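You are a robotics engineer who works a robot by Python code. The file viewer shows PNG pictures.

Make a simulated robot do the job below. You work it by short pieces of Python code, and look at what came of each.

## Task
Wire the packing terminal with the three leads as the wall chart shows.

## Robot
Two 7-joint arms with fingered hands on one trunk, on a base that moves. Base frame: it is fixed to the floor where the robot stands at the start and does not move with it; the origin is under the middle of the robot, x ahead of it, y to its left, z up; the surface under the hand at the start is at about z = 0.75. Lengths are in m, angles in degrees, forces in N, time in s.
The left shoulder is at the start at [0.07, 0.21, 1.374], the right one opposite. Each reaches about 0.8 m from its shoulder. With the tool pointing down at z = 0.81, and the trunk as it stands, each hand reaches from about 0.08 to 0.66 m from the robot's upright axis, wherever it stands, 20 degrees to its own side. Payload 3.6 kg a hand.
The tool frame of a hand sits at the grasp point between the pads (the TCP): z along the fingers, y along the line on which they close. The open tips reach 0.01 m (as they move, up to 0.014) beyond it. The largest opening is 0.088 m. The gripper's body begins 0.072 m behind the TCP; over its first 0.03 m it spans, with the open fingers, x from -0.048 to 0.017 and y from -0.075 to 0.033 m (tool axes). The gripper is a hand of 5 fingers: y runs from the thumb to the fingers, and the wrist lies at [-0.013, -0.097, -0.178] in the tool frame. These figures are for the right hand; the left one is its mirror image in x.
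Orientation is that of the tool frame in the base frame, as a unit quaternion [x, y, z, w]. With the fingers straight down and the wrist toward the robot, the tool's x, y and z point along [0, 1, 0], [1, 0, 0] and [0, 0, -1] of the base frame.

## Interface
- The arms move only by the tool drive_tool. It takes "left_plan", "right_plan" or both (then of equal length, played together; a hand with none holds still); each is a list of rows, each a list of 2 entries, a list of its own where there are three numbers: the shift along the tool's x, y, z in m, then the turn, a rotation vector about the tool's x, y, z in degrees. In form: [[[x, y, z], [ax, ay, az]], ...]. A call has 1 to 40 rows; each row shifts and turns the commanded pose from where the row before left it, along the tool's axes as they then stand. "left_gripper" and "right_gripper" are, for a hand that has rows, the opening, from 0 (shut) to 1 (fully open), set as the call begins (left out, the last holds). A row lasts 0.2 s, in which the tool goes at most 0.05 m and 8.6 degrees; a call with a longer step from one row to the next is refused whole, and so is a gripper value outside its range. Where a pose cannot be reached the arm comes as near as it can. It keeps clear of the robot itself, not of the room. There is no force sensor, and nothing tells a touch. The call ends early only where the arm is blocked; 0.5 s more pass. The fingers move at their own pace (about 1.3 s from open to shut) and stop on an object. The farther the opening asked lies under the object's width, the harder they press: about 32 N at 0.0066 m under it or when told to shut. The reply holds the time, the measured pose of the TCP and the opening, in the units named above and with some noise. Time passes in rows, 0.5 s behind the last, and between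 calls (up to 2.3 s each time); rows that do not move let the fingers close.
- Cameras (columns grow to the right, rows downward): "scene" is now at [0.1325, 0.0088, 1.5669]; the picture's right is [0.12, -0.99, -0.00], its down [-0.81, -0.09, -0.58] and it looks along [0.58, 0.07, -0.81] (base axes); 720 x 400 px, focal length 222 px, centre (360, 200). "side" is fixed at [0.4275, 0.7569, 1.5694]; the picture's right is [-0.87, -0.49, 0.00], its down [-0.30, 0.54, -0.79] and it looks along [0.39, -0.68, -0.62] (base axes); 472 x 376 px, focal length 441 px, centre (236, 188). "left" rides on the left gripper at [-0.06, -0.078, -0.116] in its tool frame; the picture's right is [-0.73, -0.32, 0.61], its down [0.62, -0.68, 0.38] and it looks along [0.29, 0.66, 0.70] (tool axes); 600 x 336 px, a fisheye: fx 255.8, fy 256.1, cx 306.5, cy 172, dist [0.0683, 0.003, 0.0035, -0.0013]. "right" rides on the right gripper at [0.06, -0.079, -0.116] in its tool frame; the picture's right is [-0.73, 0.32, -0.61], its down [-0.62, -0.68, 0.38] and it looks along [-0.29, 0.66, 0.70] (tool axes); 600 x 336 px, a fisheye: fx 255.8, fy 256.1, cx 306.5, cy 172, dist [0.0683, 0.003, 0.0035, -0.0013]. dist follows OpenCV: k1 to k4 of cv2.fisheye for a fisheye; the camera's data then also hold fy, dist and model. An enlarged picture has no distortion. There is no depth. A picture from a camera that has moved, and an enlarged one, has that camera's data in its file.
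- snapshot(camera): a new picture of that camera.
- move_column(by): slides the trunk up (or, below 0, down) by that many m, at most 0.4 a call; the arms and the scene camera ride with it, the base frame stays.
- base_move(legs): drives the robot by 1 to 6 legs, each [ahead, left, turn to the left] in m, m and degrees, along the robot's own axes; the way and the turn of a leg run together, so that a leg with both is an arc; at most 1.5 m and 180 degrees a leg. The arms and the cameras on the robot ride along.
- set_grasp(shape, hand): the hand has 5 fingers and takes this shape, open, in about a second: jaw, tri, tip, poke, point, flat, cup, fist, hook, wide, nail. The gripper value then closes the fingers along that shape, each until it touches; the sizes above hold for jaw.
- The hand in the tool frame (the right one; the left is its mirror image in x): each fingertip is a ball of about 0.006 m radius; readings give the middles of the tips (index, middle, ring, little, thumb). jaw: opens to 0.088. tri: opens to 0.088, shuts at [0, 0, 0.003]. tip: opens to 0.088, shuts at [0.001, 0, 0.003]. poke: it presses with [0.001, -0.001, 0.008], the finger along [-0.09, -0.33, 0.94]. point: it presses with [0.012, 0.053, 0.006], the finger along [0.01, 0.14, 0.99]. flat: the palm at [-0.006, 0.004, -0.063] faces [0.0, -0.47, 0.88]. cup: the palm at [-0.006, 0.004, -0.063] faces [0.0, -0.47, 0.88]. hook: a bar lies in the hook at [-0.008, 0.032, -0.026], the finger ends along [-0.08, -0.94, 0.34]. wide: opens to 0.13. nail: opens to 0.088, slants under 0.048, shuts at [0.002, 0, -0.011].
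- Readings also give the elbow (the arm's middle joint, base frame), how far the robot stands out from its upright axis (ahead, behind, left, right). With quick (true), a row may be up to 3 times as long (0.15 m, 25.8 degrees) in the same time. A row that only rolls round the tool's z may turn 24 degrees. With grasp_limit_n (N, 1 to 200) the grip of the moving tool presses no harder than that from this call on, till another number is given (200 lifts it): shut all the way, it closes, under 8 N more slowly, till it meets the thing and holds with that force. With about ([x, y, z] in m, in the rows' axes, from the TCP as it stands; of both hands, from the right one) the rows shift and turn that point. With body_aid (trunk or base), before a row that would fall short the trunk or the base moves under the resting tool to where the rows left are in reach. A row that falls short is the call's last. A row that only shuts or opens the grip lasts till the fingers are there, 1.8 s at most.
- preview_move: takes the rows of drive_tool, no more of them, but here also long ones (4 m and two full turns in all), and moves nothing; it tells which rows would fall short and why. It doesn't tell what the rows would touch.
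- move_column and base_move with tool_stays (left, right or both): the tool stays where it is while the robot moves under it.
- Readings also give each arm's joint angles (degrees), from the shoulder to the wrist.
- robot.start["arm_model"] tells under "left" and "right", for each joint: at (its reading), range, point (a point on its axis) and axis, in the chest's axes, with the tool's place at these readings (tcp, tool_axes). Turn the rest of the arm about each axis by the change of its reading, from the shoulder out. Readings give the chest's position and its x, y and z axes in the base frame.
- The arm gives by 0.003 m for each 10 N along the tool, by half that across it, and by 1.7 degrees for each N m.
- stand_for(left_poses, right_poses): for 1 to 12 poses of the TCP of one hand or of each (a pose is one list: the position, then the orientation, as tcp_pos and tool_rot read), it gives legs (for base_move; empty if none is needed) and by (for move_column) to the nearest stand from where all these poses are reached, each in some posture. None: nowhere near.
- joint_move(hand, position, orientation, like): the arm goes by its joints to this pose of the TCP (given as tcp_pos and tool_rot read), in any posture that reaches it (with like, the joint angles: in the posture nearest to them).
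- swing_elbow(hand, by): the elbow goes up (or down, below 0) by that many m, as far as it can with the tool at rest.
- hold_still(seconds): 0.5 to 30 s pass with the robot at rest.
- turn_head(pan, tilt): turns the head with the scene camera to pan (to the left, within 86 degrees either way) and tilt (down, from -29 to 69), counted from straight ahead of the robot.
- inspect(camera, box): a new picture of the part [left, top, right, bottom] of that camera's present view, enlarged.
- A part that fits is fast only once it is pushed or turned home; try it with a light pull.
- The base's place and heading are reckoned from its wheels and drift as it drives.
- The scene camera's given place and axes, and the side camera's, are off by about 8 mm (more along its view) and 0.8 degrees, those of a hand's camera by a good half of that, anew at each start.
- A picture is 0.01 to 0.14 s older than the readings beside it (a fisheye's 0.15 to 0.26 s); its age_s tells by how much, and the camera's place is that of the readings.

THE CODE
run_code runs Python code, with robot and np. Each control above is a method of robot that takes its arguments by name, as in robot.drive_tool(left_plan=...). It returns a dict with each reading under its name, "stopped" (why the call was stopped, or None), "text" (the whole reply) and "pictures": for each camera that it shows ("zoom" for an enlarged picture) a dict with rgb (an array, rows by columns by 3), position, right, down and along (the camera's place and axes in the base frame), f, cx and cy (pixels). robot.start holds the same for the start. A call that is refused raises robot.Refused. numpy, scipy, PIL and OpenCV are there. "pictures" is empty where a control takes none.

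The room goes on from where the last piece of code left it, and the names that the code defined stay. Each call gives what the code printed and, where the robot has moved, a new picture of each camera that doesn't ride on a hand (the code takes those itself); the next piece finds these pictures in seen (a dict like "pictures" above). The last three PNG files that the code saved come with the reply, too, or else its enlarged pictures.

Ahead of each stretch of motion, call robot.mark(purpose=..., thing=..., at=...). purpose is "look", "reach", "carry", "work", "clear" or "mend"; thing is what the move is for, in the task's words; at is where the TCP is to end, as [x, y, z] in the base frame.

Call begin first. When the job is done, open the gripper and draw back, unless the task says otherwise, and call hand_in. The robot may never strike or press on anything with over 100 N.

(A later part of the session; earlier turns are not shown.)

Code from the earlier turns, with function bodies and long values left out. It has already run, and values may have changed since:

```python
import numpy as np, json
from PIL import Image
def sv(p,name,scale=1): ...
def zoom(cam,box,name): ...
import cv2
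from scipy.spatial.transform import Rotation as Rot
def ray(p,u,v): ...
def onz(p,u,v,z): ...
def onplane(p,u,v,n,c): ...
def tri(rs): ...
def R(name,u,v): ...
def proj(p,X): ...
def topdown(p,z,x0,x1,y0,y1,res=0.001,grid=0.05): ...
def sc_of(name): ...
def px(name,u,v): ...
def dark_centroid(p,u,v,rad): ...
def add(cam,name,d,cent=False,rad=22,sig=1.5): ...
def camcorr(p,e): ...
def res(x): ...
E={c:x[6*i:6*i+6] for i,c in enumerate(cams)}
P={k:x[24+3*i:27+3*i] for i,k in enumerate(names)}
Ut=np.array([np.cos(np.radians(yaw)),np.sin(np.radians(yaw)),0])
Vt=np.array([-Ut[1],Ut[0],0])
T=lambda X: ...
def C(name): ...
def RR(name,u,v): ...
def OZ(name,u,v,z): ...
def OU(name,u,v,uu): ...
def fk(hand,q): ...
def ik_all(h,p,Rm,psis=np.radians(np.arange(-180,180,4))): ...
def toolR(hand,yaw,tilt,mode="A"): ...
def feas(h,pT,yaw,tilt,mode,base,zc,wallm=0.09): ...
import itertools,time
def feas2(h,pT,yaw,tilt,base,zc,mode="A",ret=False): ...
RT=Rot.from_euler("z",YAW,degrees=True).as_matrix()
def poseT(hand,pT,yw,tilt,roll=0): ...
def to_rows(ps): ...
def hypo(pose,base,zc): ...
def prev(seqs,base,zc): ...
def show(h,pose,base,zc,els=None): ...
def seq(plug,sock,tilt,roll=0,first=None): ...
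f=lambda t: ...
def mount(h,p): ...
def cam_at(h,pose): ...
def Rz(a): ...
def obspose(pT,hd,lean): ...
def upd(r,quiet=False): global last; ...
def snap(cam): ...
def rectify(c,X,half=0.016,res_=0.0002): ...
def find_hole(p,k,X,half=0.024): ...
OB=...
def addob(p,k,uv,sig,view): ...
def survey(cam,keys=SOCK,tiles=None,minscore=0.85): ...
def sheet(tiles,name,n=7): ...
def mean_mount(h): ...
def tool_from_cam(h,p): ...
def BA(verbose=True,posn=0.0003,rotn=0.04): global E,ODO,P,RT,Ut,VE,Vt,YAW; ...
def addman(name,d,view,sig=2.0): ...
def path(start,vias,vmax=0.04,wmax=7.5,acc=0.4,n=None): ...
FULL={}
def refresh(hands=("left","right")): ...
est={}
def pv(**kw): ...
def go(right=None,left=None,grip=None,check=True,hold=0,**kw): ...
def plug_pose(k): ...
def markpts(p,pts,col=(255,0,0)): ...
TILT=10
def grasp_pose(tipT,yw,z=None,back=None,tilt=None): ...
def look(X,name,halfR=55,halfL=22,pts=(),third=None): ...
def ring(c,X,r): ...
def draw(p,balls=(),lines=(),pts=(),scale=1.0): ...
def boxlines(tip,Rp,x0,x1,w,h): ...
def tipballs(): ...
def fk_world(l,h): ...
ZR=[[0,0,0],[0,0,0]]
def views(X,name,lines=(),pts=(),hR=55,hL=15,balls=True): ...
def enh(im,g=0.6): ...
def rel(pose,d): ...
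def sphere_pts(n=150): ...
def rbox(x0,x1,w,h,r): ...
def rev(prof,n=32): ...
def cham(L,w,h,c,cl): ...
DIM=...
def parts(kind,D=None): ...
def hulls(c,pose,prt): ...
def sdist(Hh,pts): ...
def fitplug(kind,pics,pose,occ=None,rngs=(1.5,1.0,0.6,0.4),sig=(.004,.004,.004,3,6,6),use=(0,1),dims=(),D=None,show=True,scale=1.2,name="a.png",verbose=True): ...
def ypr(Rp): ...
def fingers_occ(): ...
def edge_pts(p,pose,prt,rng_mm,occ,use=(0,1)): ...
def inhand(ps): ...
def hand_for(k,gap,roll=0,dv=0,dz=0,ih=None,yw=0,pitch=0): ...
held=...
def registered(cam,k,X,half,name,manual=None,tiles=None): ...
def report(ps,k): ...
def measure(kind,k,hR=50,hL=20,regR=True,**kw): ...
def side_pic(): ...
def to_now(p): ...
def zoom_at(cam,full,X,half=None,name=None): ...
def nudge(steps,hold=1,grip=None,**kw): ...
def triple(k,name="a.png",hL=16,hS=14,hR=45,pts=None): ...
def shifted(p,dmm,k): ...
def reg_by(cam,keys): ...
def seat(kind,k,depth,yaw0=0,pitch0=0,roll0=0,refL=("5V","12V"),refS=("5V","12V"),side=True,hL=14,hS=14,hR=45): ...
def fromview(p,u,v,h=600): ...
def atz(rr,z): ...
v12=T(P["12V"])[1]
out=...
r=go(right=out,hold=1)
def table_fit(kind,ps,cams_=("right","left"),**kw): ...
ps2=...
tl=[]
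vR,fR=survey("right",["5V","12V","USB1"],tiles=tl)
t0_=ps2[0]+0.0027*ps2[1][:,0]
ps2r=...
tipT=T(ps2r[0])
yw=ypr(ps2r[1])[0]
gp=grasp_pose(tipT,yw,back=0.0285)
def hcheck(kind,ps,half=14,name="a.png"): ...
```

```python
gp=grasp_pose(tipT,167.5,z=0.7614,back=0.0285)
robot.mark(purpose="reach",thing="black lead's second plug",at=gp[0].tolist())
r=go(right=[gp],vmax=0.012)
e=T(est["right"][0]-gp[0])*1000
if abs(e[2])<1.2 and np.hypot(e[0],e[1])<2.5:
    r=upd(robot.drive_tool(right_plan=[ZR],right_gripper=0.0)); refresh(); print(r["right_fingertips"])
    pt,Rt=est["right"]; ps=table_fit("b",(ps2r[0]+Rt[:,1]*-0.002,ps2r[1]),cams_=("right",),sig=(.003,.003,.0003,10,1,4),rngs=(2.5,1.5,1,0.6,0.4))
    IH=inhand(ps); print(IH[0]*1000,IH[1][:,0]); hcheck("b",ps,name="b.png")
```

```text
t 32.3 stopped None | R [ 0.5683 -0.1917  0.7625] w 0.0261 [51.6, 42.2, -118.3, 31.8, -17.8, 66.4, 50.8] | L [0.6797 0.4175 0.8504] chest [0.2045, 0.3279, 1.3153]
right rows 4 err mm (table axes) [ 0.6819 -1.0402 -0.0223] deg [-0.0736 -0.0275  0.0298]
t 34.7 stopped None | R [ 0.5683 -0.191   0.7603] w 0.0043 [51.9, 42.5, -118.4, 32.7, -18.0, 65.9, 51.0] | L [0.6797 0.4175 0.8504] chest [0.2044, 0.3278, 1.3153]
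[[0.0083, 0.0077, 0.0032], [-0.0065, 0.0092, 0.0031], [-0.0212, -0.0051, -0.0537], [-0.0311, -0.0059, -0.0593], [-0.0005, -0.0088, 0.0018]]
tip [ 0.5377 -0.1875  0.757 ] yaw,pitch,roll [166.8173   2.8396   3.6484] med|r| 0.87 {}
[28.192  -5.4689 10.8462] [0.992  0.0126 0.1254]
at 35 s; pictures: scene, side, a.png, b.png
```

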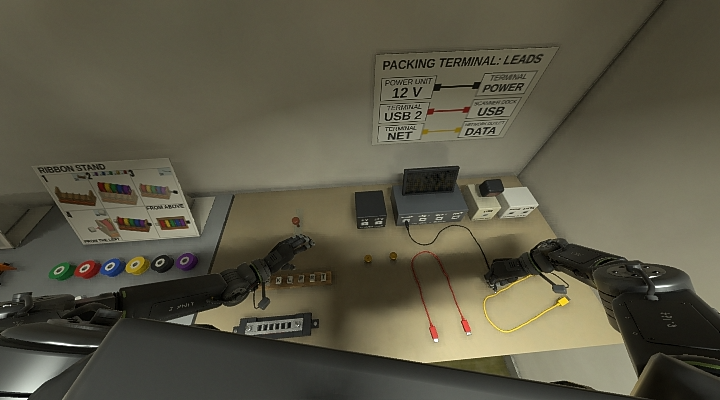

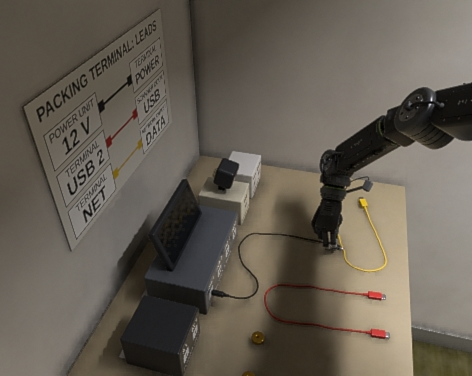

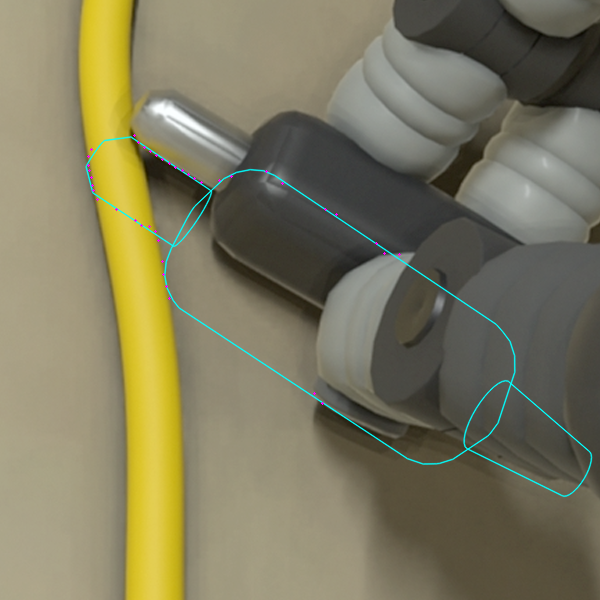

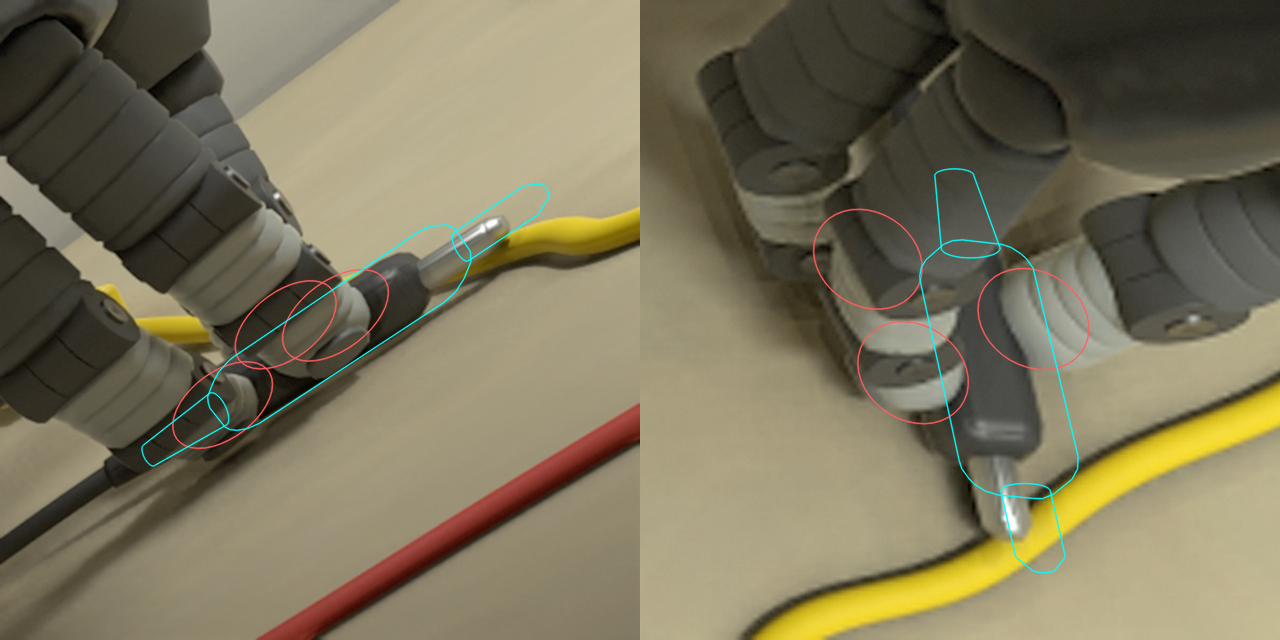

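```python
def coarse(kind,pics,ps,dirs,span=0.005,step=0.0007,occ=None,use=(0,1)):
    """grid search over shifts along dirs for the strongest outline"""
    occ=fingers_occ() if occ is None else occ; prt=parts(kind); data=[]
    for p in pics:
        c=camcorr(p,E[p["cam"]]); img=cv2.GaussianBlur(np.sqrt(p["rgb"].astype(np.float32)),(0,0),0.00035*p["f"]/((ps[0]-c["position"])@c["along"]))
        gx=cv2.Sobel(img,cv2.CV_32F,1,0); gy=cv2.Sobel(img,cv2.CV_32F,0,1); H=hulls(c,ps,prt); Q=[];N=[]
        for j in use:
            a=H[j]; b=np.roll(a,-1,0); l=np.linalg.norm(b-a,axis=1); cs=np.r_[0,np.cumsum(l)]; ss=np.linspace(0,cs[-1],70,endpoint=False); ii=np.searchsorted(cs,ss,side="right")-1
            q=a[ii]+(b-a)[ii]*((ss-cs[ii])/l[ii])[:,None]; n=np.column_stack([(b-a)[ii,1],-(b-a)[ii,0]])/l[ii,None]; ok=np.ones(len(q),bool)
            for m in range(3):
                if m!=j: ok&=sdist(H[m],q)>0
            Q.append(q[ok]); N.append(n[ok])
        data.append((c,gx,gy,np.vstack(Q),np.vstack(N),proj(c,ps[0])[0],np.percentile(np.hypot(gx,gy).sum(-1),93)))
    best=(-1,None); g=np.arange(-span,span+1e-9,step)
    for cf in itertools.product(g,repeat=len(dirs)):
        d=np.array(cf)@np.array(dirs); s=0
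        for c,gx,gy,Q,N,u0,cap in data:
            q=(Q+proj(c,ps[0]+d)[0]-u0).astype(np.float32)[None]
            v=np.abs(cv2.remap(gx,q[...,0],q[...,1],cv2.INTER_LINEAR)[0]*N[:,:1]+cv2.remap(gy,q[...,0],q[...,1],cv2.INTER_LINEAR)[0]*N[:,1:]).sum(1)
            s+=np.minimum(v,cap).mean()/cap
        if s>best[0]: best=(s,d)
    return ps[0]+best[1],ps[1]
def table_fit(kind,ps,cams_=("right",),span=0.006,**kw):
    FULL["side"]=to_now(snap("side")); FULL["scene"]=snap("scene")
    X=ps[0]-0.022*ps[1][:,0]; pics=[zoom_at(c,FULL[c],X,{"right":55,"left":18,"side":16,"scene":14}[c],c+"_tf") for c in cams_]
    pics=[p for p in pics if p is not None]
    ps=coarse(kind,pics,ps,[Ut,Vt],span)
    return fitplug(kind,pics,ps,sig=kw.pop("sig",(.003,.003,.0003,5,1,4)),**kw)
ps=table_fit("b",ps2r,sig=(.003,.003,.0003,10,1,4),rngs=(1.2,0.8,0.6,0.4))
IH=inhand(ps); print(IH[0]*1000,IH[1][:,0])
```

```text
tip [ 0.54   -0.1819  0.7571] yaw,pitch,roll [169.8799   2.1191  10.0894] med|r| 0.28 {}
[27.1931  0.5193 10.5954] [ 0.9896 -0.0407  0.1379]
at 35 s; pictures: a.png
```

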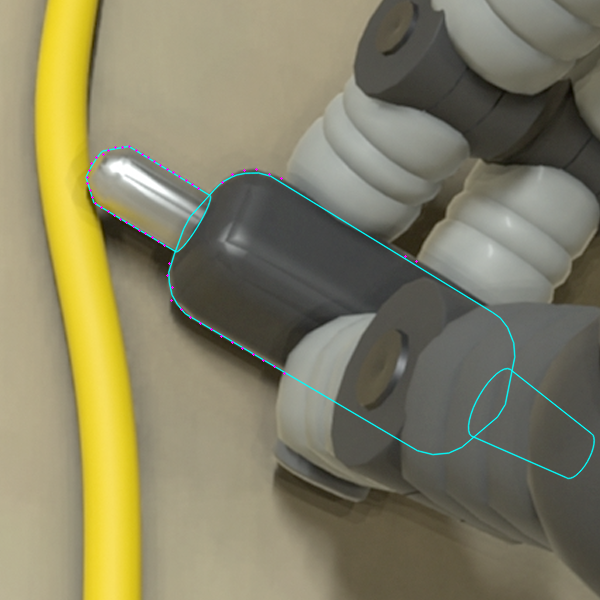

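```python
ROLL=10+15
end=hand_for("12V",0.025,ROLL); eT=T(end[0]); print(eT)
vias=[rel(est["right"],(0,0,0.04)),poseT("right",(0.60,-0.05,0.875),118,TILT),poseT("right",(0.665,0.115,0.875),48,TILT,9),poseT("right",(0.735,eT[1]-0.003,0.818),5,TILT,15),end]
print(pv(right_plan=to_rows(path(est["right"],vias+[hand_for("12V",-0.018,ROLL,dv=0.003)]))))
robot.mark(purpose="carry",thing="black lead's second plug to the power unit's 12 V socket",at=end[0].tolist())
r=go(right=vias,vmax=0.035,hold=1)
def measure(kind,k,hR=62,hL=24,hS=20,side=True,span=0.004,manual={},**kw):
    FULL["side"]=to_now(snap("side"))
    h=held(); mid=(h[0]-0.02*h[1][:,0]+P[k])/2-0.006*Ut; tl=[]
    pics=[registered("right",k,mid,hR,"R_m",tiles=tl,manual=manual.get("right")),registered("left",k,mid,hL,"L_m",tiles=tl,manual=manual.get("left"))]
    if side: pics.append(registered("side",k,mid,hS,"side_m",tiles=tl,manual=manual.get("side")))
    h=coarse(kind,pics,h,[Ut,Vt,np.array([0,0,1.])],span,0.001)
    ps=fitplug(kind,pics,h,rngs=kw.pop("rngs",(1.3,1.0,0.6,0.4)),**kw); report(ps,k)
    Image.fromarray(np.hstack([enh(draw(q,pts=[P[k]],scale=480/q["rgb"].shape[0]),0.7) for q in pics])).save("b.png")
    return ps,pics
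if r:
    print(r["right_fingertips"]); ps,pics=measure("b","12V")
```

```text
[0.7581 0.1599 0.7989]
every row is in reach
t 41.0 stopped None | R [0.759  0.1598 0.7996] w 0.0043 [58.5, 0.4, -106.6, 56.2, 52.1, -76.3, 156.4] | L [0.6796 0.4187 0.8515] chest [0.2052, 0.3291, 1.3148]
right rows 27 err mm (table axes) [ 0.1595 -0.4364  0.3114] deg [-0.0067 -0.3953  0.0808]
[[0.0083, 0.0077, 0.0032], [-0.0081, 0.0079, 0.0034], [-0.0217, -0.0042, -0.0554], [-0.0313, -0.005, -0.059], [0.0009, -0.0104, 0.0021]]
right socket not found 0.3171469
left socket score 0.98 area 0.85 shift mm [-0.6951  2.229 ]
side socket score 0.94 area 0.81 shift mm [ 0.4639 -0.0343]
tip [0.7874 0.16   0.7951] yaw,pitch,roll [-2.4704 -1.7143 16.308 ] med|r| 0.72 {}
tip vs 12V: gap 24.0 mm, left -0.04, up 3.12; yaw,pitch,roll [-2.5 -1.7 16.3]
at 41 s; pictures: scene, side, a.png, b.png
```

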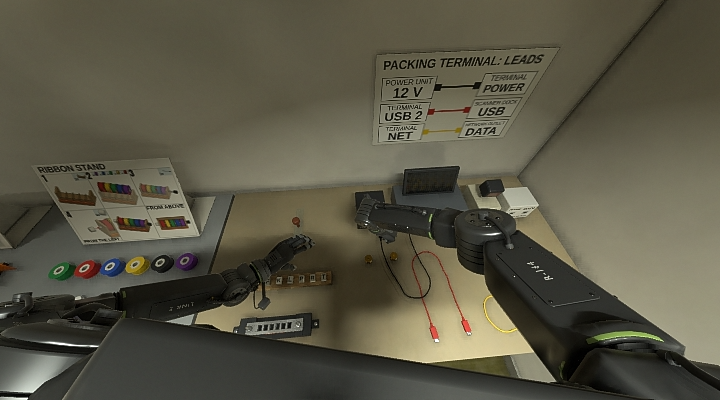

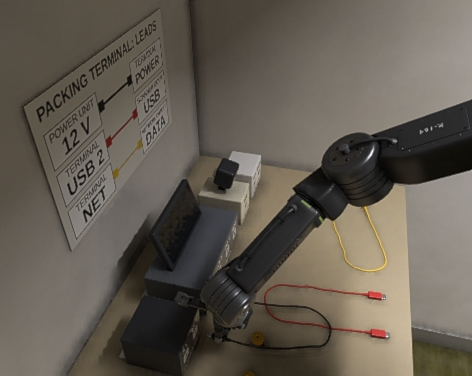

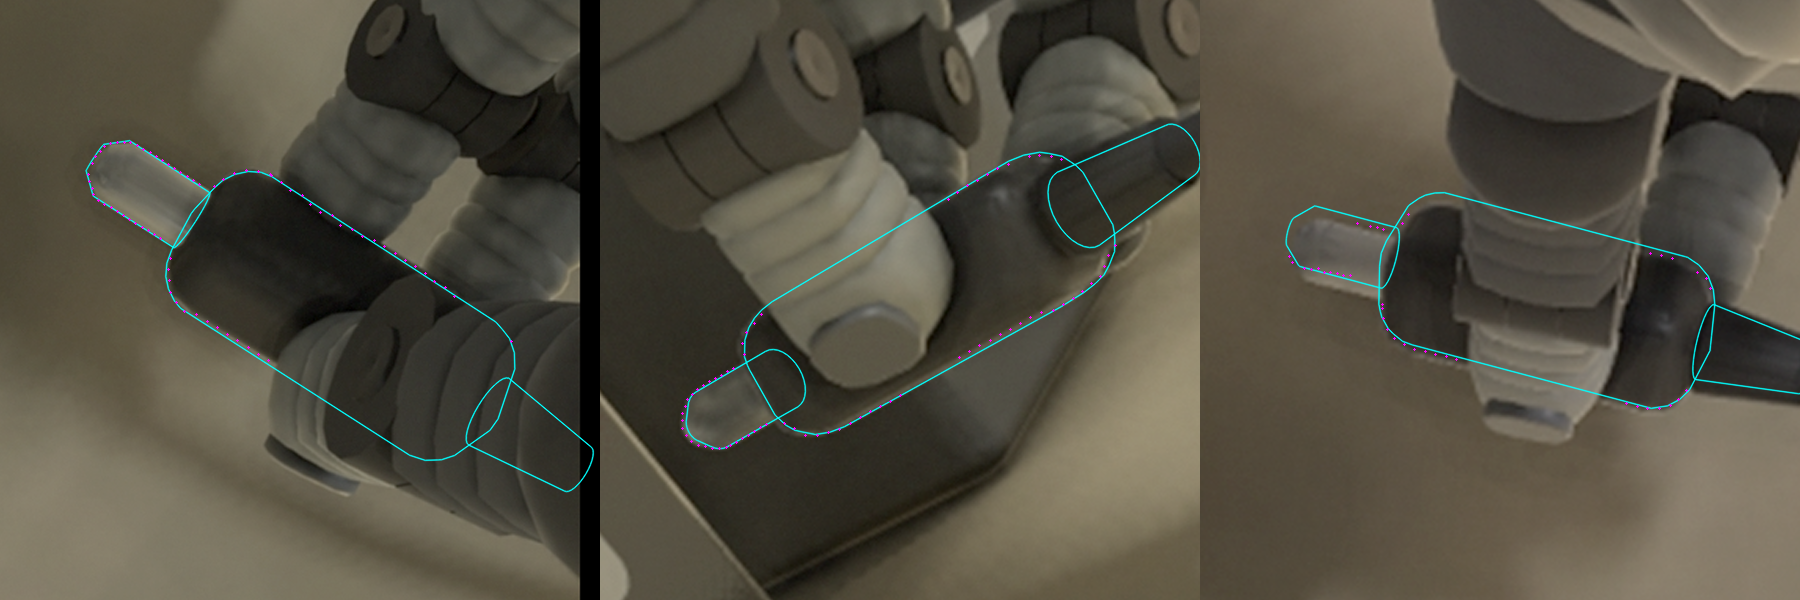

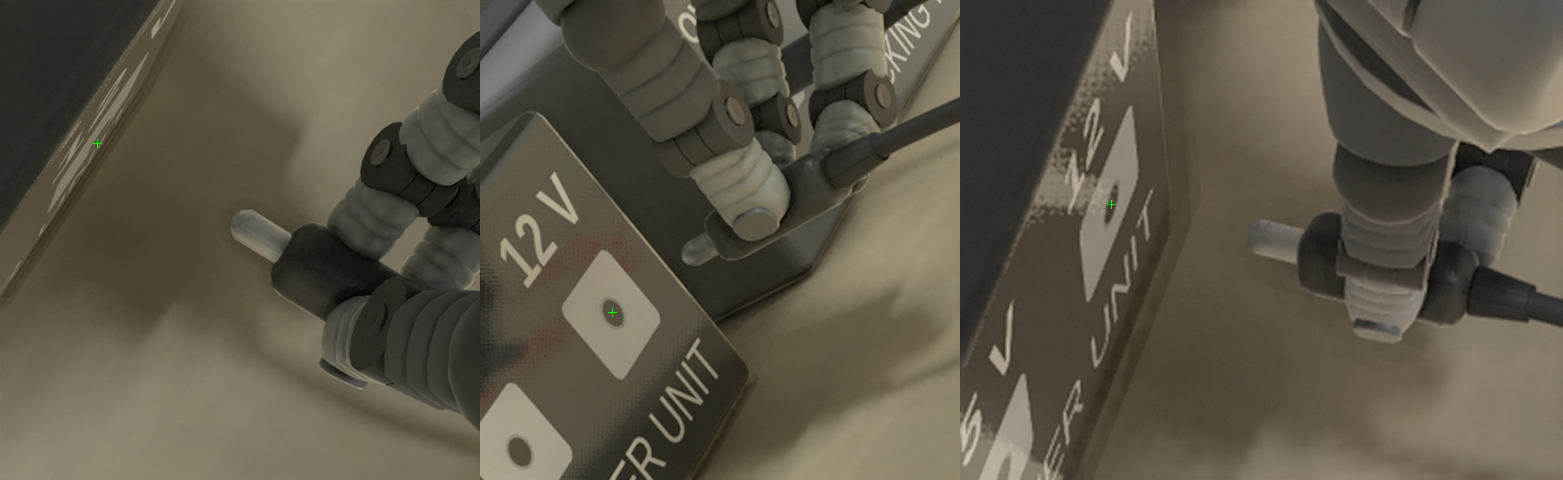

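```python
ps=fitplug("b",pics[1:],ps,sig=(.004,.004,.004,3,1.5,1.5),rngs=(1.3,1,0.6,0.4),show=False); report(ps,"12V")
IH=inhand(ps); ROLL=ypr(ps[1])[2]+2
end=hand_for("12V",0.003,ROLL)
print(pv(right_plan=to_rows(path(est["right"],[end,hand_for("12V",-0.018,ROLL,dv=0.003)],vmax=0.01))))
robot.mark(purpose="carry",thing="black lead's second plug to the power unit's 12 V socket",at=end[0].tolist())
r=go(right=[end],vmax=0.012,hold=1)
def shiftpic(cam,k,X,half,ref):
    p=zoom_at(cam,FULL[cam],X,half,cam+"_m"); g=reg_by(cam,ref)
    if g: d=np.mean([x for _,x in g],0)*p["f"]; p=dict(p); p["cx"]+=d[0]; p["cy"]+=d[1]
    else: print(cam,"not registered")
    return p
def near(kind,k,refL,refS=None,hL=16,hS=14,use=(0,1),**kw):
    FULL["side"]=to_now(snap("side")); h=held(); X=h[0]-0.015*h[1][:,0]
    pics=[shiftpic("left",k,X,hL,refL)]+([shiftpic("side",k,X,hS,refS)] if refS else [zoom_at("right",FULL["right"],X,50,"R_m")])
    ps=fitplug(kind,pics,h,sig=(.002,.002,.002,2,1.5,1.5),rngs=(1.5,1,0.6,0.4),use=use,**kw); report(ps,k); report(h,k)
    Image.fromarray(np.hstack([enh(draw(q,pts=[P[k]],scale=560/q["rgb"].shape[0]),0.7) for q in pics])).save("b.png"); return ps
if r: ps=near("b","12V",["5V"],["5V"])
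```

```text
tip [0.7868 0.1614 0.7955] yaw,pitch,roll [-1.1322 -1.7495 15.8379] med|r| 0.7 {}
tip vs 12V: gap 24.7 mm, left 1.43, up 3.52; yaw,pitch,roll [-1.1 -1.7 15.8]
every row is in reach
t 42.2 stopped None | R [0.7796 0.1544 0.794 ] w 0.0043 [57.9, -0.8, -105.5, 50.2, 51.8, -71.4, 151.8] | L [0.6795 0.4188 0.8515] chest [0.2052, 0.3291, 1.3148]
right rows 4 err mm (table axes) [-1.5125 -1.7919 -0.2117] deg [-0.3242  0.383   0.3034]
tip [0.807  0.1596 0.7919] yaw,pitch,roll [ 1.0404  0.4823 16.9006] med|r| 0.56 {}
tip vs 12V: gap 4.5 mm, left -0.40, up -0.04; yaw,pitch,roll [ 1.   0.5 16.9]
tip vs 12V: gap 4.5 mm, left -1.65, up -0.45; yaw,pitch,roll [ 0.3 -0.4 17.6]
at 42 s; pictures: scene, side, a.png, b.png
```

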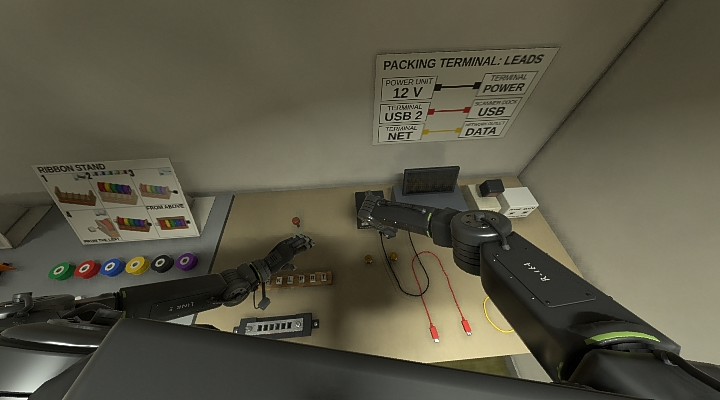

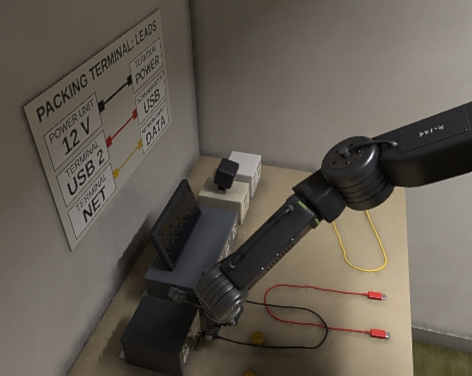

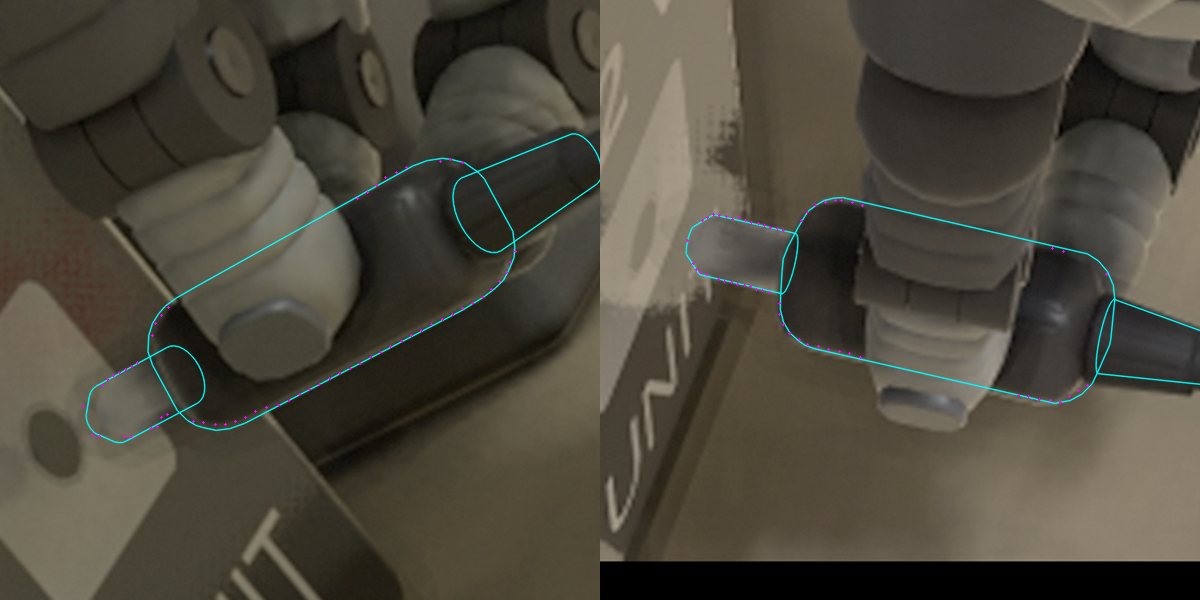

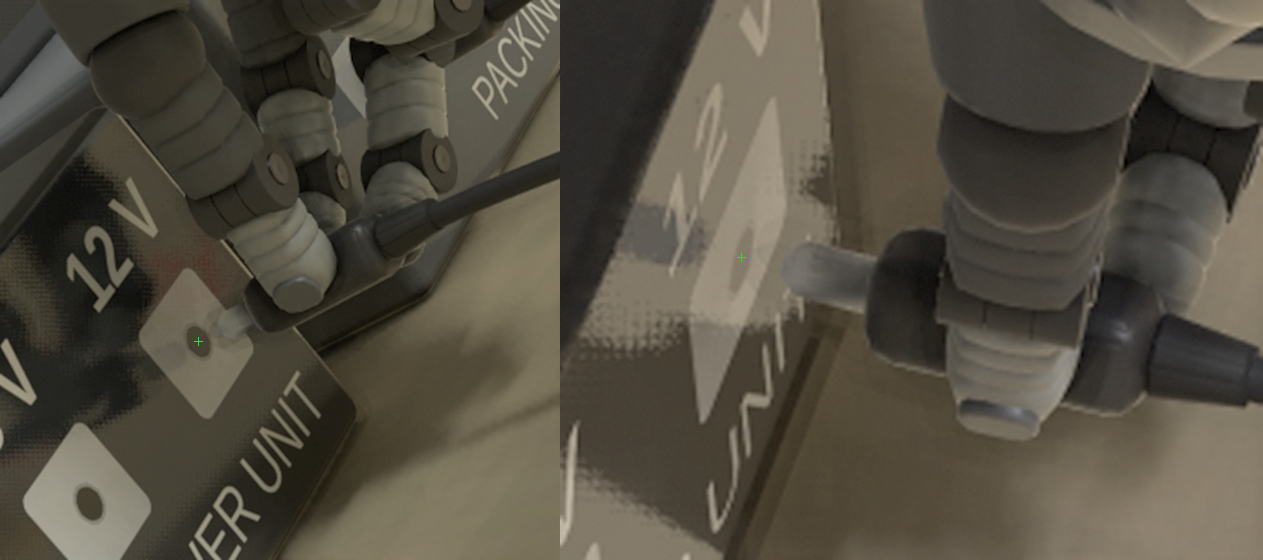

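```python
IH=inhand(ps)
robot.mark(purpose="work",thing="black lead's second plug into the power unit's 12 V socket",at=hand_for("12V",-0.0095,ROLL)[0].tolist())
r=nudge([(2,0.5,0.1),(3.5,0.1,0.1),(3.5,0,0)],hold=0)
ps=near("b","12V",["5V"],["5V"],use=(1,),show=False)
d=T(ps[0]-P["12V"])*1000
if d[0]>2.5 and abs(d[1])<1.5 and abs(d[2])<1.5:
    r=nudge([(3,0.5,0),(3.5,1.2,0),(3,1.2,0),(2.5,0.8,0)])
    ps=seat("b","12V",0.0095,0,0,17,refL=["5V"],refS=["5V"]); triple("12V","b.png")
```

```text
t 43.3 stopped None | R [0.7868 0.1561 0.7939] w 0.0043 [56.8, -2.4, -102.6, 46.3, 50.4, -71.5, 148.7] | L [0.6791 0.4184 0.8518] chest [0.2034, 0.3297, 1.3144]
asked [9.  0.6 0.2] moved [ 8.559   0.8126 -0.6428] [[0.0083, 0.0077, 0.0032], [-0.0081, 0.0079, 0.0034]] [-0.0003, -0.0104, 0.0025]
tip [0.8149 0.1596 0.7913] yaw,pitch,roll [-0.8232 -1.1865 33.5623] med|r| 0.69 {}
tip vs 12V: gap -3.4 mm, left -0.44, up -0.69; yaw,pitch,roll [-0.8 -1.2 33.6]
tip vs 12V: gap -4.1 mm, left 0.40, up -0.68; yaw,pitch,roll [ 1.   0.5 17. ]
t 44.5 stopped None | R [0.7956 0.1591 0.7945] w 0.0045 [55.4, -5.4, -98.8, 39.5, 48.5, -70.9, 144.7] | L [0.6796 0.4182 0.851 ] chest [0.2011, 0.3284, 1.3143]
asked [12.   3.7  0. ] moved [8.1142 1.0591 0.2245] [[0.007, 0.0084, 0.0026], [-0.0081, 0.0079, 0.0034]] [-0.0005, -0.0086, 0.0018]
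tip [0.8211 0.1605 0.7926] yaw,pitch,roll [ 0.5037  2.8586 21.3396] med|r| 0.91 {}
tip vs 12V: gap -9.6 mm, left 0.50, up 0.64; yaw,pitch,roll [ 0.5  2.9 21.3]
at 45 s; pictures: scene, side, a.png, b.png
```

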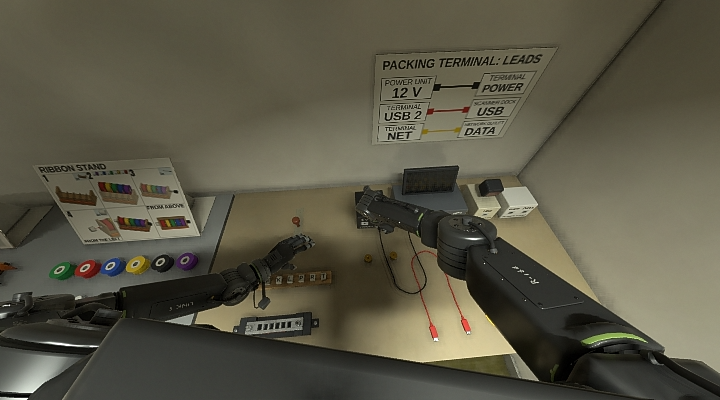

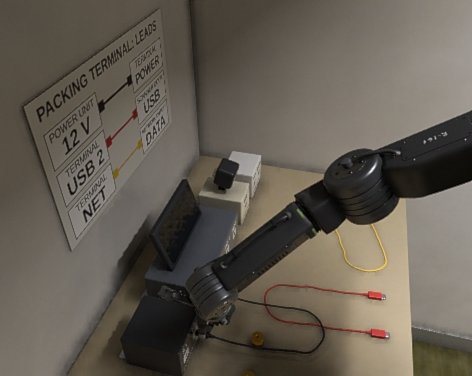

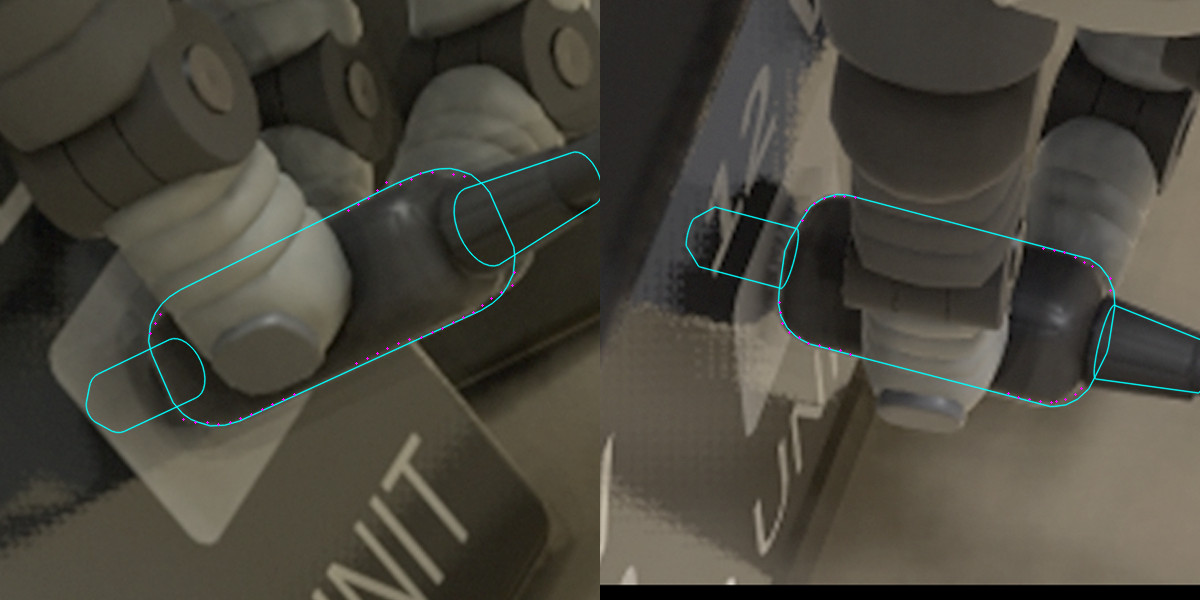

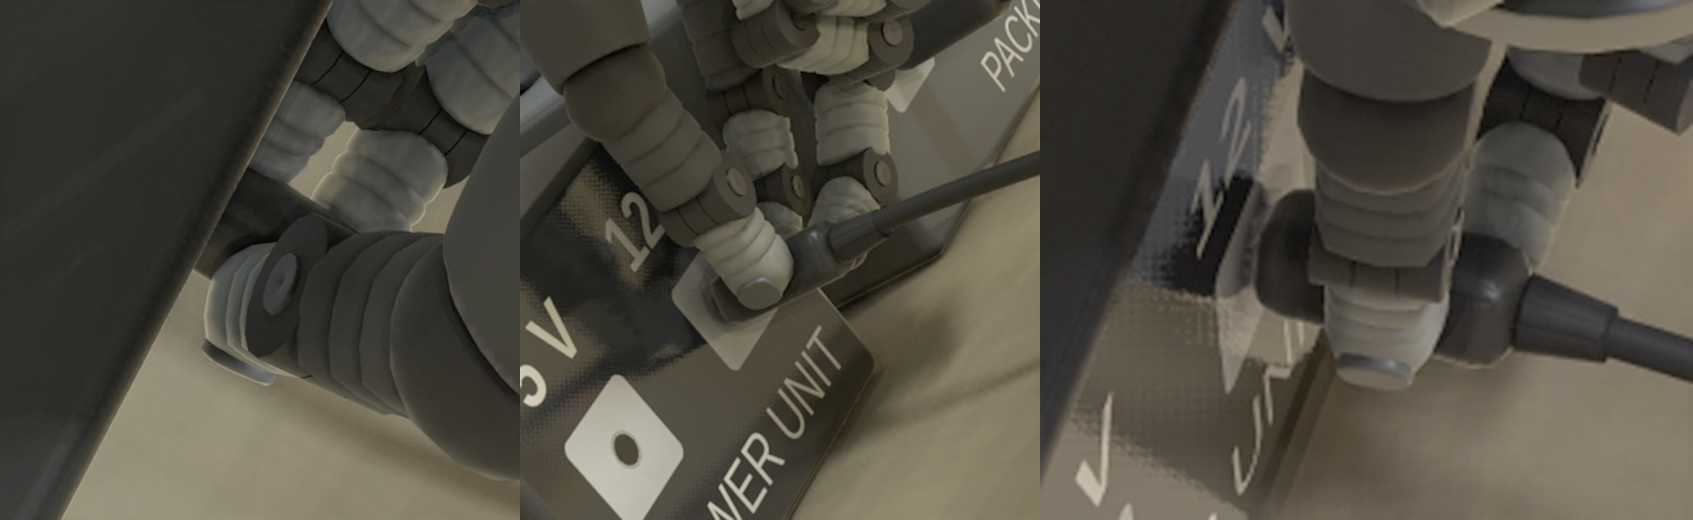

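```python
robot.mark(purpose="work",thing="light pull on the black plug in 12 V",at=(est["right"][0]-0.002*Ut).tolist())
r=nudge([(-3.3,-1.9,0),(-3,-1.7,0),(-2,0,0)])
ps=seat("b","12V",0.0095,0,0,17,refL=["5V"],refS=["5V"])
p=robot.inspect(camera="scene",box=[350,215,560,355])["pictures"]["zoom"]; p["cam"]="scene"
def topT(p,z,u0,u1,v0,v1,res=0.0005,grid=0.05):
    c=camcorr(p,E[p["cam"]]); us=np.arange(u1,u0,-res); vs=np.arange(v1,v0,-res); VV,UU=np.meshgrid(vs,us)
    uv=proj(c,np.stack([UU.ravel(),VV.ravel(),np.full(UU.size,z)],-1)@RT.T).reshape(*UU.shape,2).astype(np.float32)
    im=enh(cv2.remap(p["rgb"],uv[...,0],uv[...,1],cv2.INTER_CUBIC),0.7); ov=im.copy()
    for x in np.arange(np.ceil(u0/grid)*grid,u1,grid):
        r_=int(round((u1-x)/res)); cv2.line(ov,(0,r_),(im.shape[1],r_),(0,255,255),1)
        for q in (im,ov): cv2.putText(q,f"{x:.2f}",(2,r_-2),0,0.4,(255,255,255),1)
    for y in np.arange(np.ceil(v0/grid)*grid,v1,grid):
        c_=int(round((v1-y)/res)); cv2.line(ov,(c_,0),(c_,im.shape[0]),(0,255,255),1)
        for q in (im,ov): cv2.putText(q,f"{y:.2f}",(c_+2,12),0,0.4,(255,255,255),1)
    return cv2.addWeighted(im,0.8,ov,0.2,0)
Image.fromarray(topT(p,0.753,0.40,0.85,-0.25,0.28)).save("top.png")
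b=zoom_at("left",FULL["left"],RT@np.array([0.62,0.05,0.75]),80,"L_w"); Image.fromarray(enh(draw(b,scale=1.3),0.7)).save("b.png")
```

```text
t 45.5 stopped None | R [0.7936 0.1575 0.7943] w 0.0045 [55.5, -3.0, -99.0, 44.2, 47.6, -71.6, 146.9] | L [0.68   0.4192 0.8511] chest [0.2053, 0.33, 1.3146]
asked [-8.3 -3.6  0. ] moved [-2.3476 -0.7972 -0.6844] [[0.007, 0.0084, 0.0026], [-0.0081, 0.0079, 0.0034]] [-0.0001, -0.0104, 0.0015]
tip [0.821  0.1601 0.7924] yaw,pitch,roll [-1.3568  1.4962 20.8756] med|r| 0.86 {}
tip vs 12V: gap -9.5 mm, left 0.08, up 0.46; yaw,pitch,roll [-1.4  1.5 20.9]
at 45 s; pictures: scene, side, a.png, top.png, b.png
```

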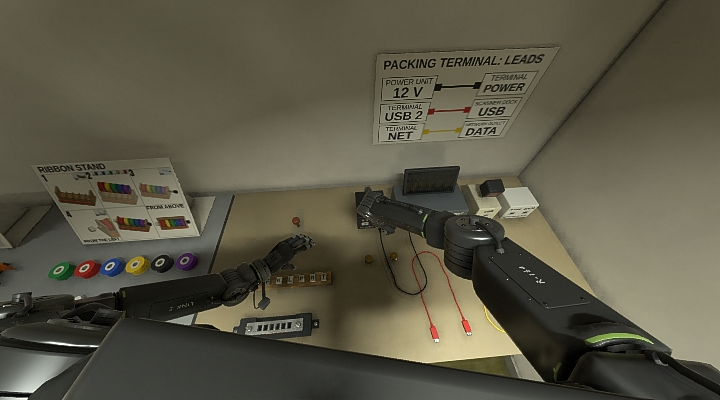

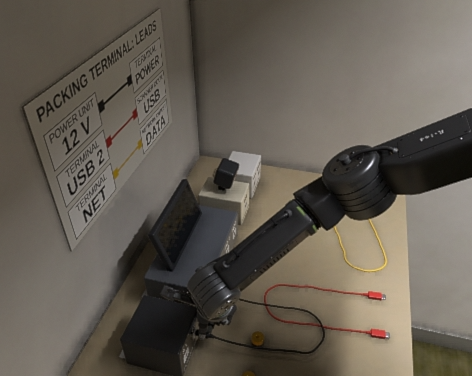

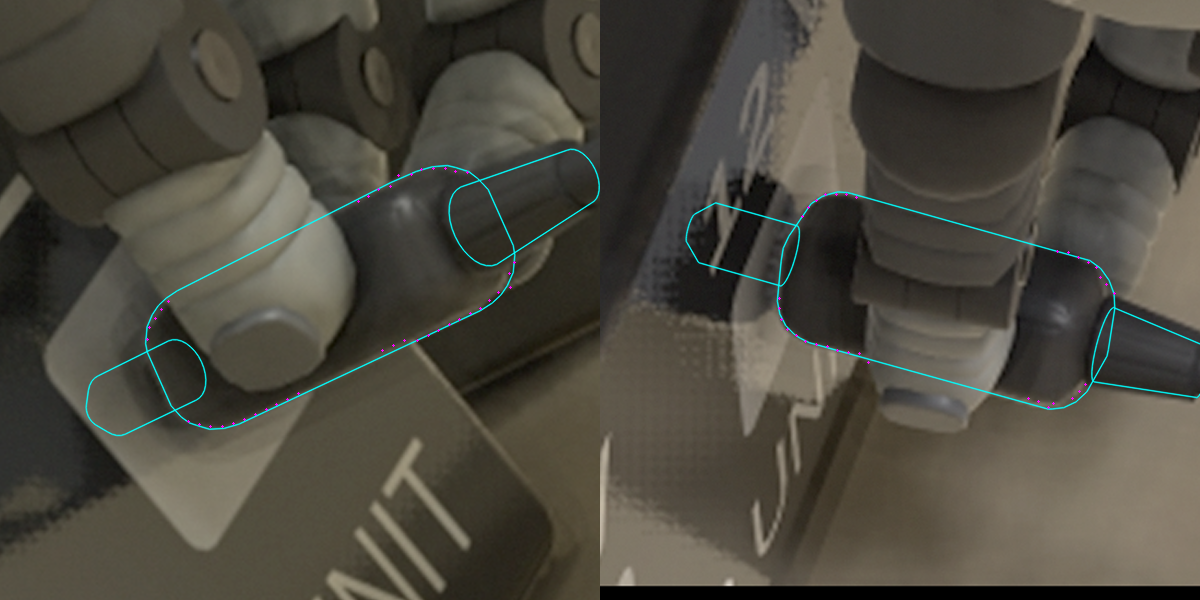

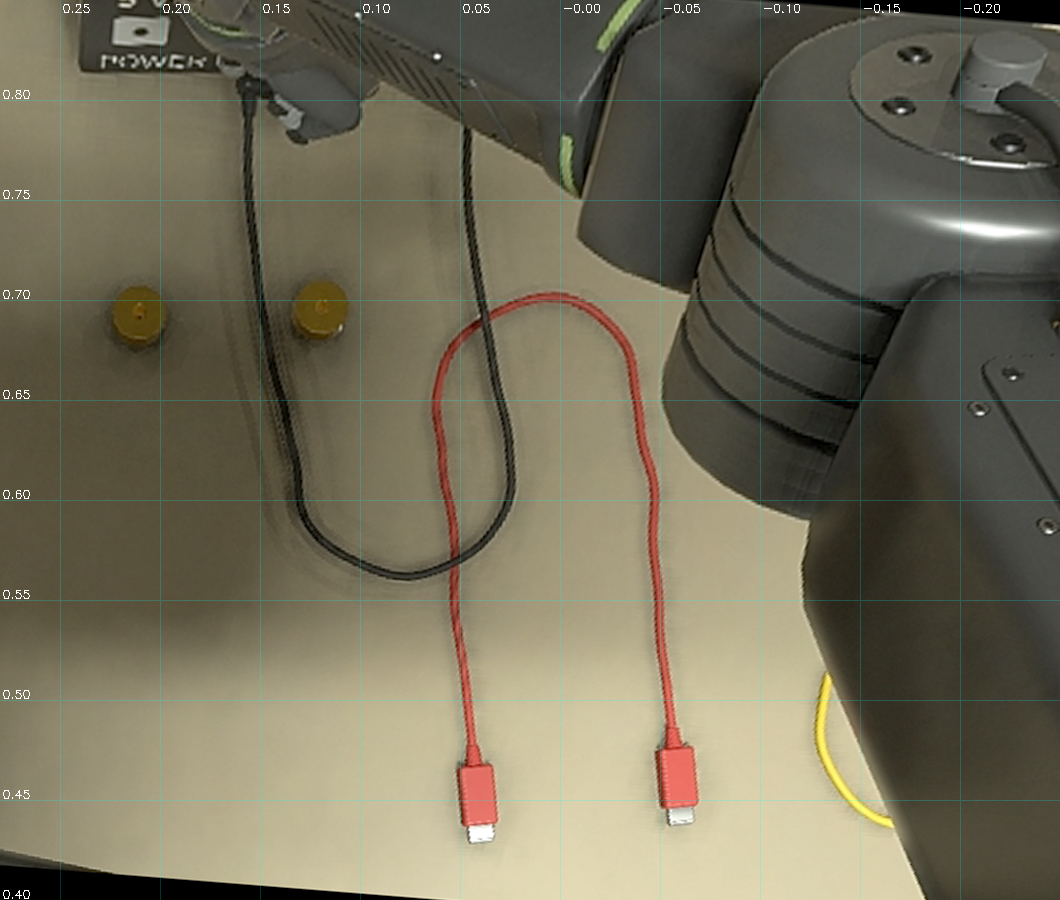

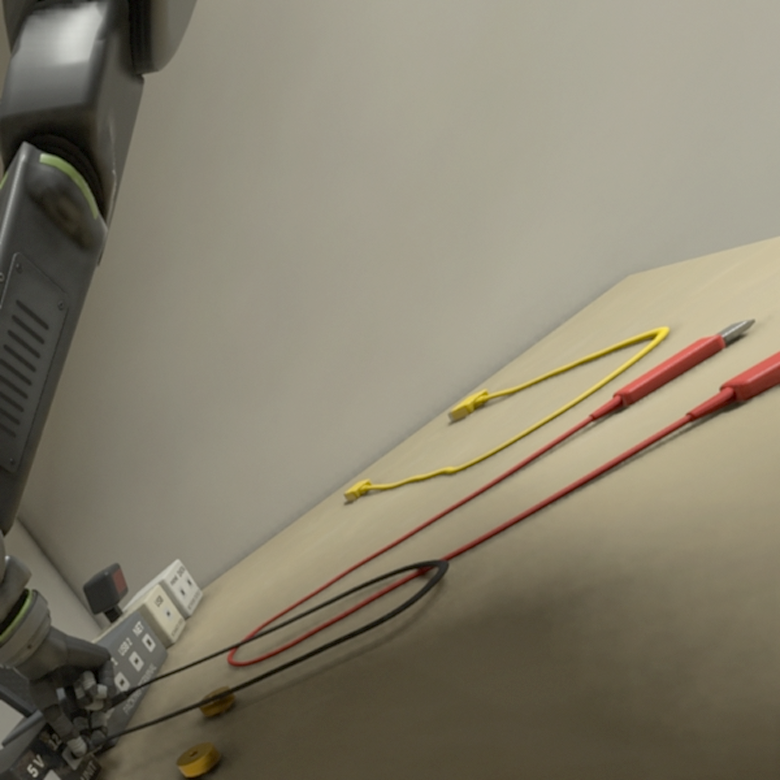

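```python
FULL["scene"]=snap("scene"); FULL["side"]=to_now(snap("side"))
def guess(u,v,yw,z): return RT@np.array([u,v,z]),RT@Rz(yw)
g1=guess(0.4285,0.039,184.5,0.757); g2=guess(0.437,-0.060,184.5,0.757)
X=g2[0]-0.02*g2[1][:,0]
pics=[zoom_at("side",FULL["side"],X,18,"side_r2"),zoom_at("left",FULL["left"],X,22,"L_r2"),zoom_at("scene",FULL["scene"],X,14,"S_r2")]
for p in pics: print(p is not None)
pics=[p for p in pics if p is not None]
Image.fromarray(np.hstack([enh(draw(q,lines=boxlines(g2[0],g2[1],-.010,-.040,.016,.011)+boxlines(g2[0],g2[1],0,-.010,.012,.0046),scale=500/q["rgb"].shape[0]),0.7) for q in pics])).save("b.png")
```

```text
True
False
True
at 45 s; pictures: b.png
```

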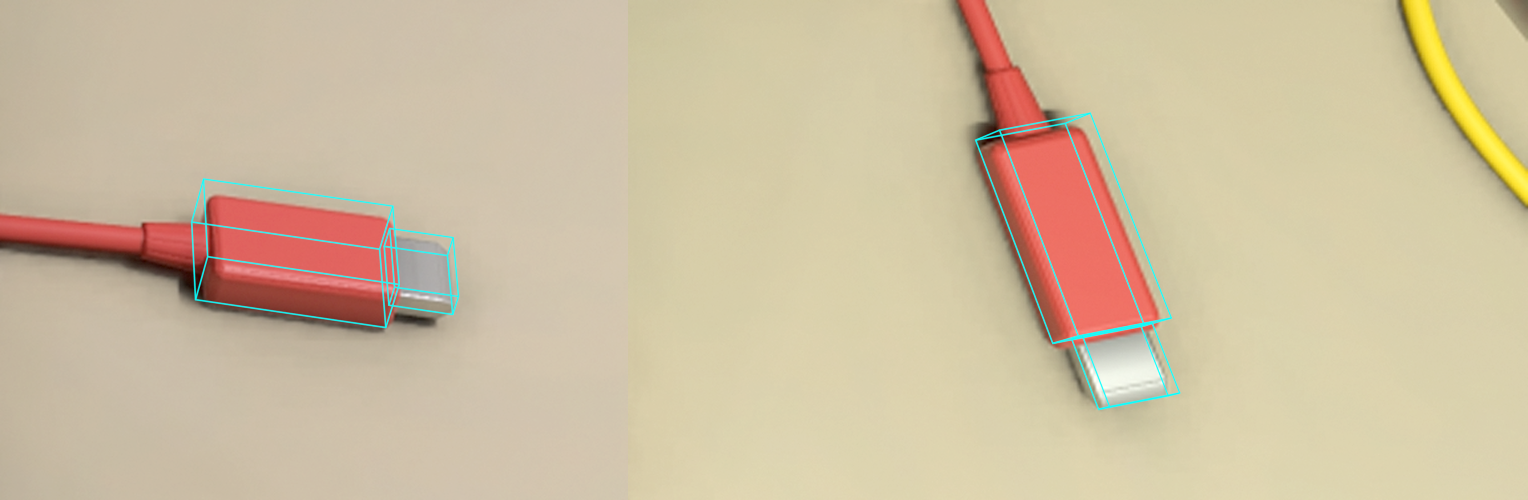

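```python
DIM["r"]=dict(nl=9.5,nw=12.,nh=4.6,bl=30.,bw=16.,bh=9.,r=1.5)
g2c=coarse("r",pics,(g2[0]-[0,0,0.001],g2[1]),[Ut,Vt],0.003,occ=[])
psr2=fitplug("r",pics,g2c,occ=[],dims=("nl","nw","nh","bl","bw","bh"),sig=(.003,.003,.003,0.5,0.5,3),rngs=(1.2,1,0.6,0.4))
X=g1[0]-0.02*g1[1][:,0]
pics1=[zoom_at("side",FULL["side"],X,18,"side_r1"),zoom_at("scene",FULL["scene"],X,14,"S_r1")]
psr1=fitplug("r",pics1,coarse("r",pics1,(g1[0]-[0,0,0.001],g1[1]),[Ut,Vt],0.003,occ=[]),occ=[],dims=("nl","nw","nh","bl","bw","bh"),sig=(.003,.003,.003,0.5,0.5,3),rngs=(1.2,1,0.6,0.4),name="b.png")
vU=T(P["USB"])[1]; vU2=T(P["USB2"])[1]
for tl_ in (10,6):
    gp=grasp_pose(T(psr1[0]),ypr(psr1[1])[0],tilt=tl_); gq=grasp_pose(T(psr2[0]),ypr(psr2[1])[0],tilt=tl_)
    out=[rel(est["right"],(-0.008,0,0.03)),poseT("right",(0.73,0.13,0.87),30,tl_,10),poseT("right",(0.58,0.06,0.865),120,tl_),rel(gp,(0.01,0,0.06)),gp]
    carry=[rel(gp,(0,-0.004,0.025)),poseT("right",(0.48,-0.03,0.84),165,tl_),poseT("right",(0.58,-0.09,0.93),100,tl_),poseT("right",(0.70,-0.21,0.88),25,tl_),poseT("right",(0.755,vU,0.797),0,tl_),poseT("right",(0.803,vU+0.003,0.797),0,tl_)]
    nxt=[poseT("right",(0.78,vU,0.85),0,tl_),poseT("right",(0.62,-0.12,0.87),95,tl_),rel(gq,(0,0,0.05)),gq,rel(gq,(0,0,0.05)),poseT("right",(0.60,-0.03,0.88),95,tl_),poseT("right",(0.755,vU2,0.797),0,tl_),poseT("right",(0.803,vU2+0.003,0.797),0,tl_)]
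    print(tl_,pv(right_plan=to_rows([est["right"]]+out+carry+nxt)))
```

```text
tip [ 0.4374 -0.0584  0.7571] yaw,pitch,roll [-176.941     3.4503   -0.0088] med|r| 0.47 {'nl': np.float64(9.15), 'nw': np.float64(12.75), 'nh': np.float64(3.56), 'bl': np.float64(29.16), 'bw': np.float64(16.38), 'bh': np.float64(10.93)}
tip [0.4286 0.0396 0.7554] yaw,pitch,roll [-173.849    -0.4563    0.1414] med|r| 0.46 {'nl': np.float64(8.83), 'nw': np.float64(9.42), 'nh': np.float64(7.54), 'bl': np.float64(29.48), 'bw': np.float64(16.26), 'bh': np.float64(11.5)}
10 right hand would fall short: row 8, 9, 10, 11, 12, 13, 18, 19 (row 8: joint 7 at its end (1 is at the shoulder); short by 0.036 m and 16.0 degrees; another posture of the arm reaches the last pose; with body_aid the robot looks for a place from which the rows are in reach)
6 right hand would fall short: row 4, 11 (row 4: joint 3 at its end (1 is at the shoulder); short by 0.05 m and 27.0 degrees; another posture of the arm reaches the last pose; with body_aid the robot looks for a place from which the rows are in reach)
at 45 s; pictures: scene, side, a.png, b.png
```

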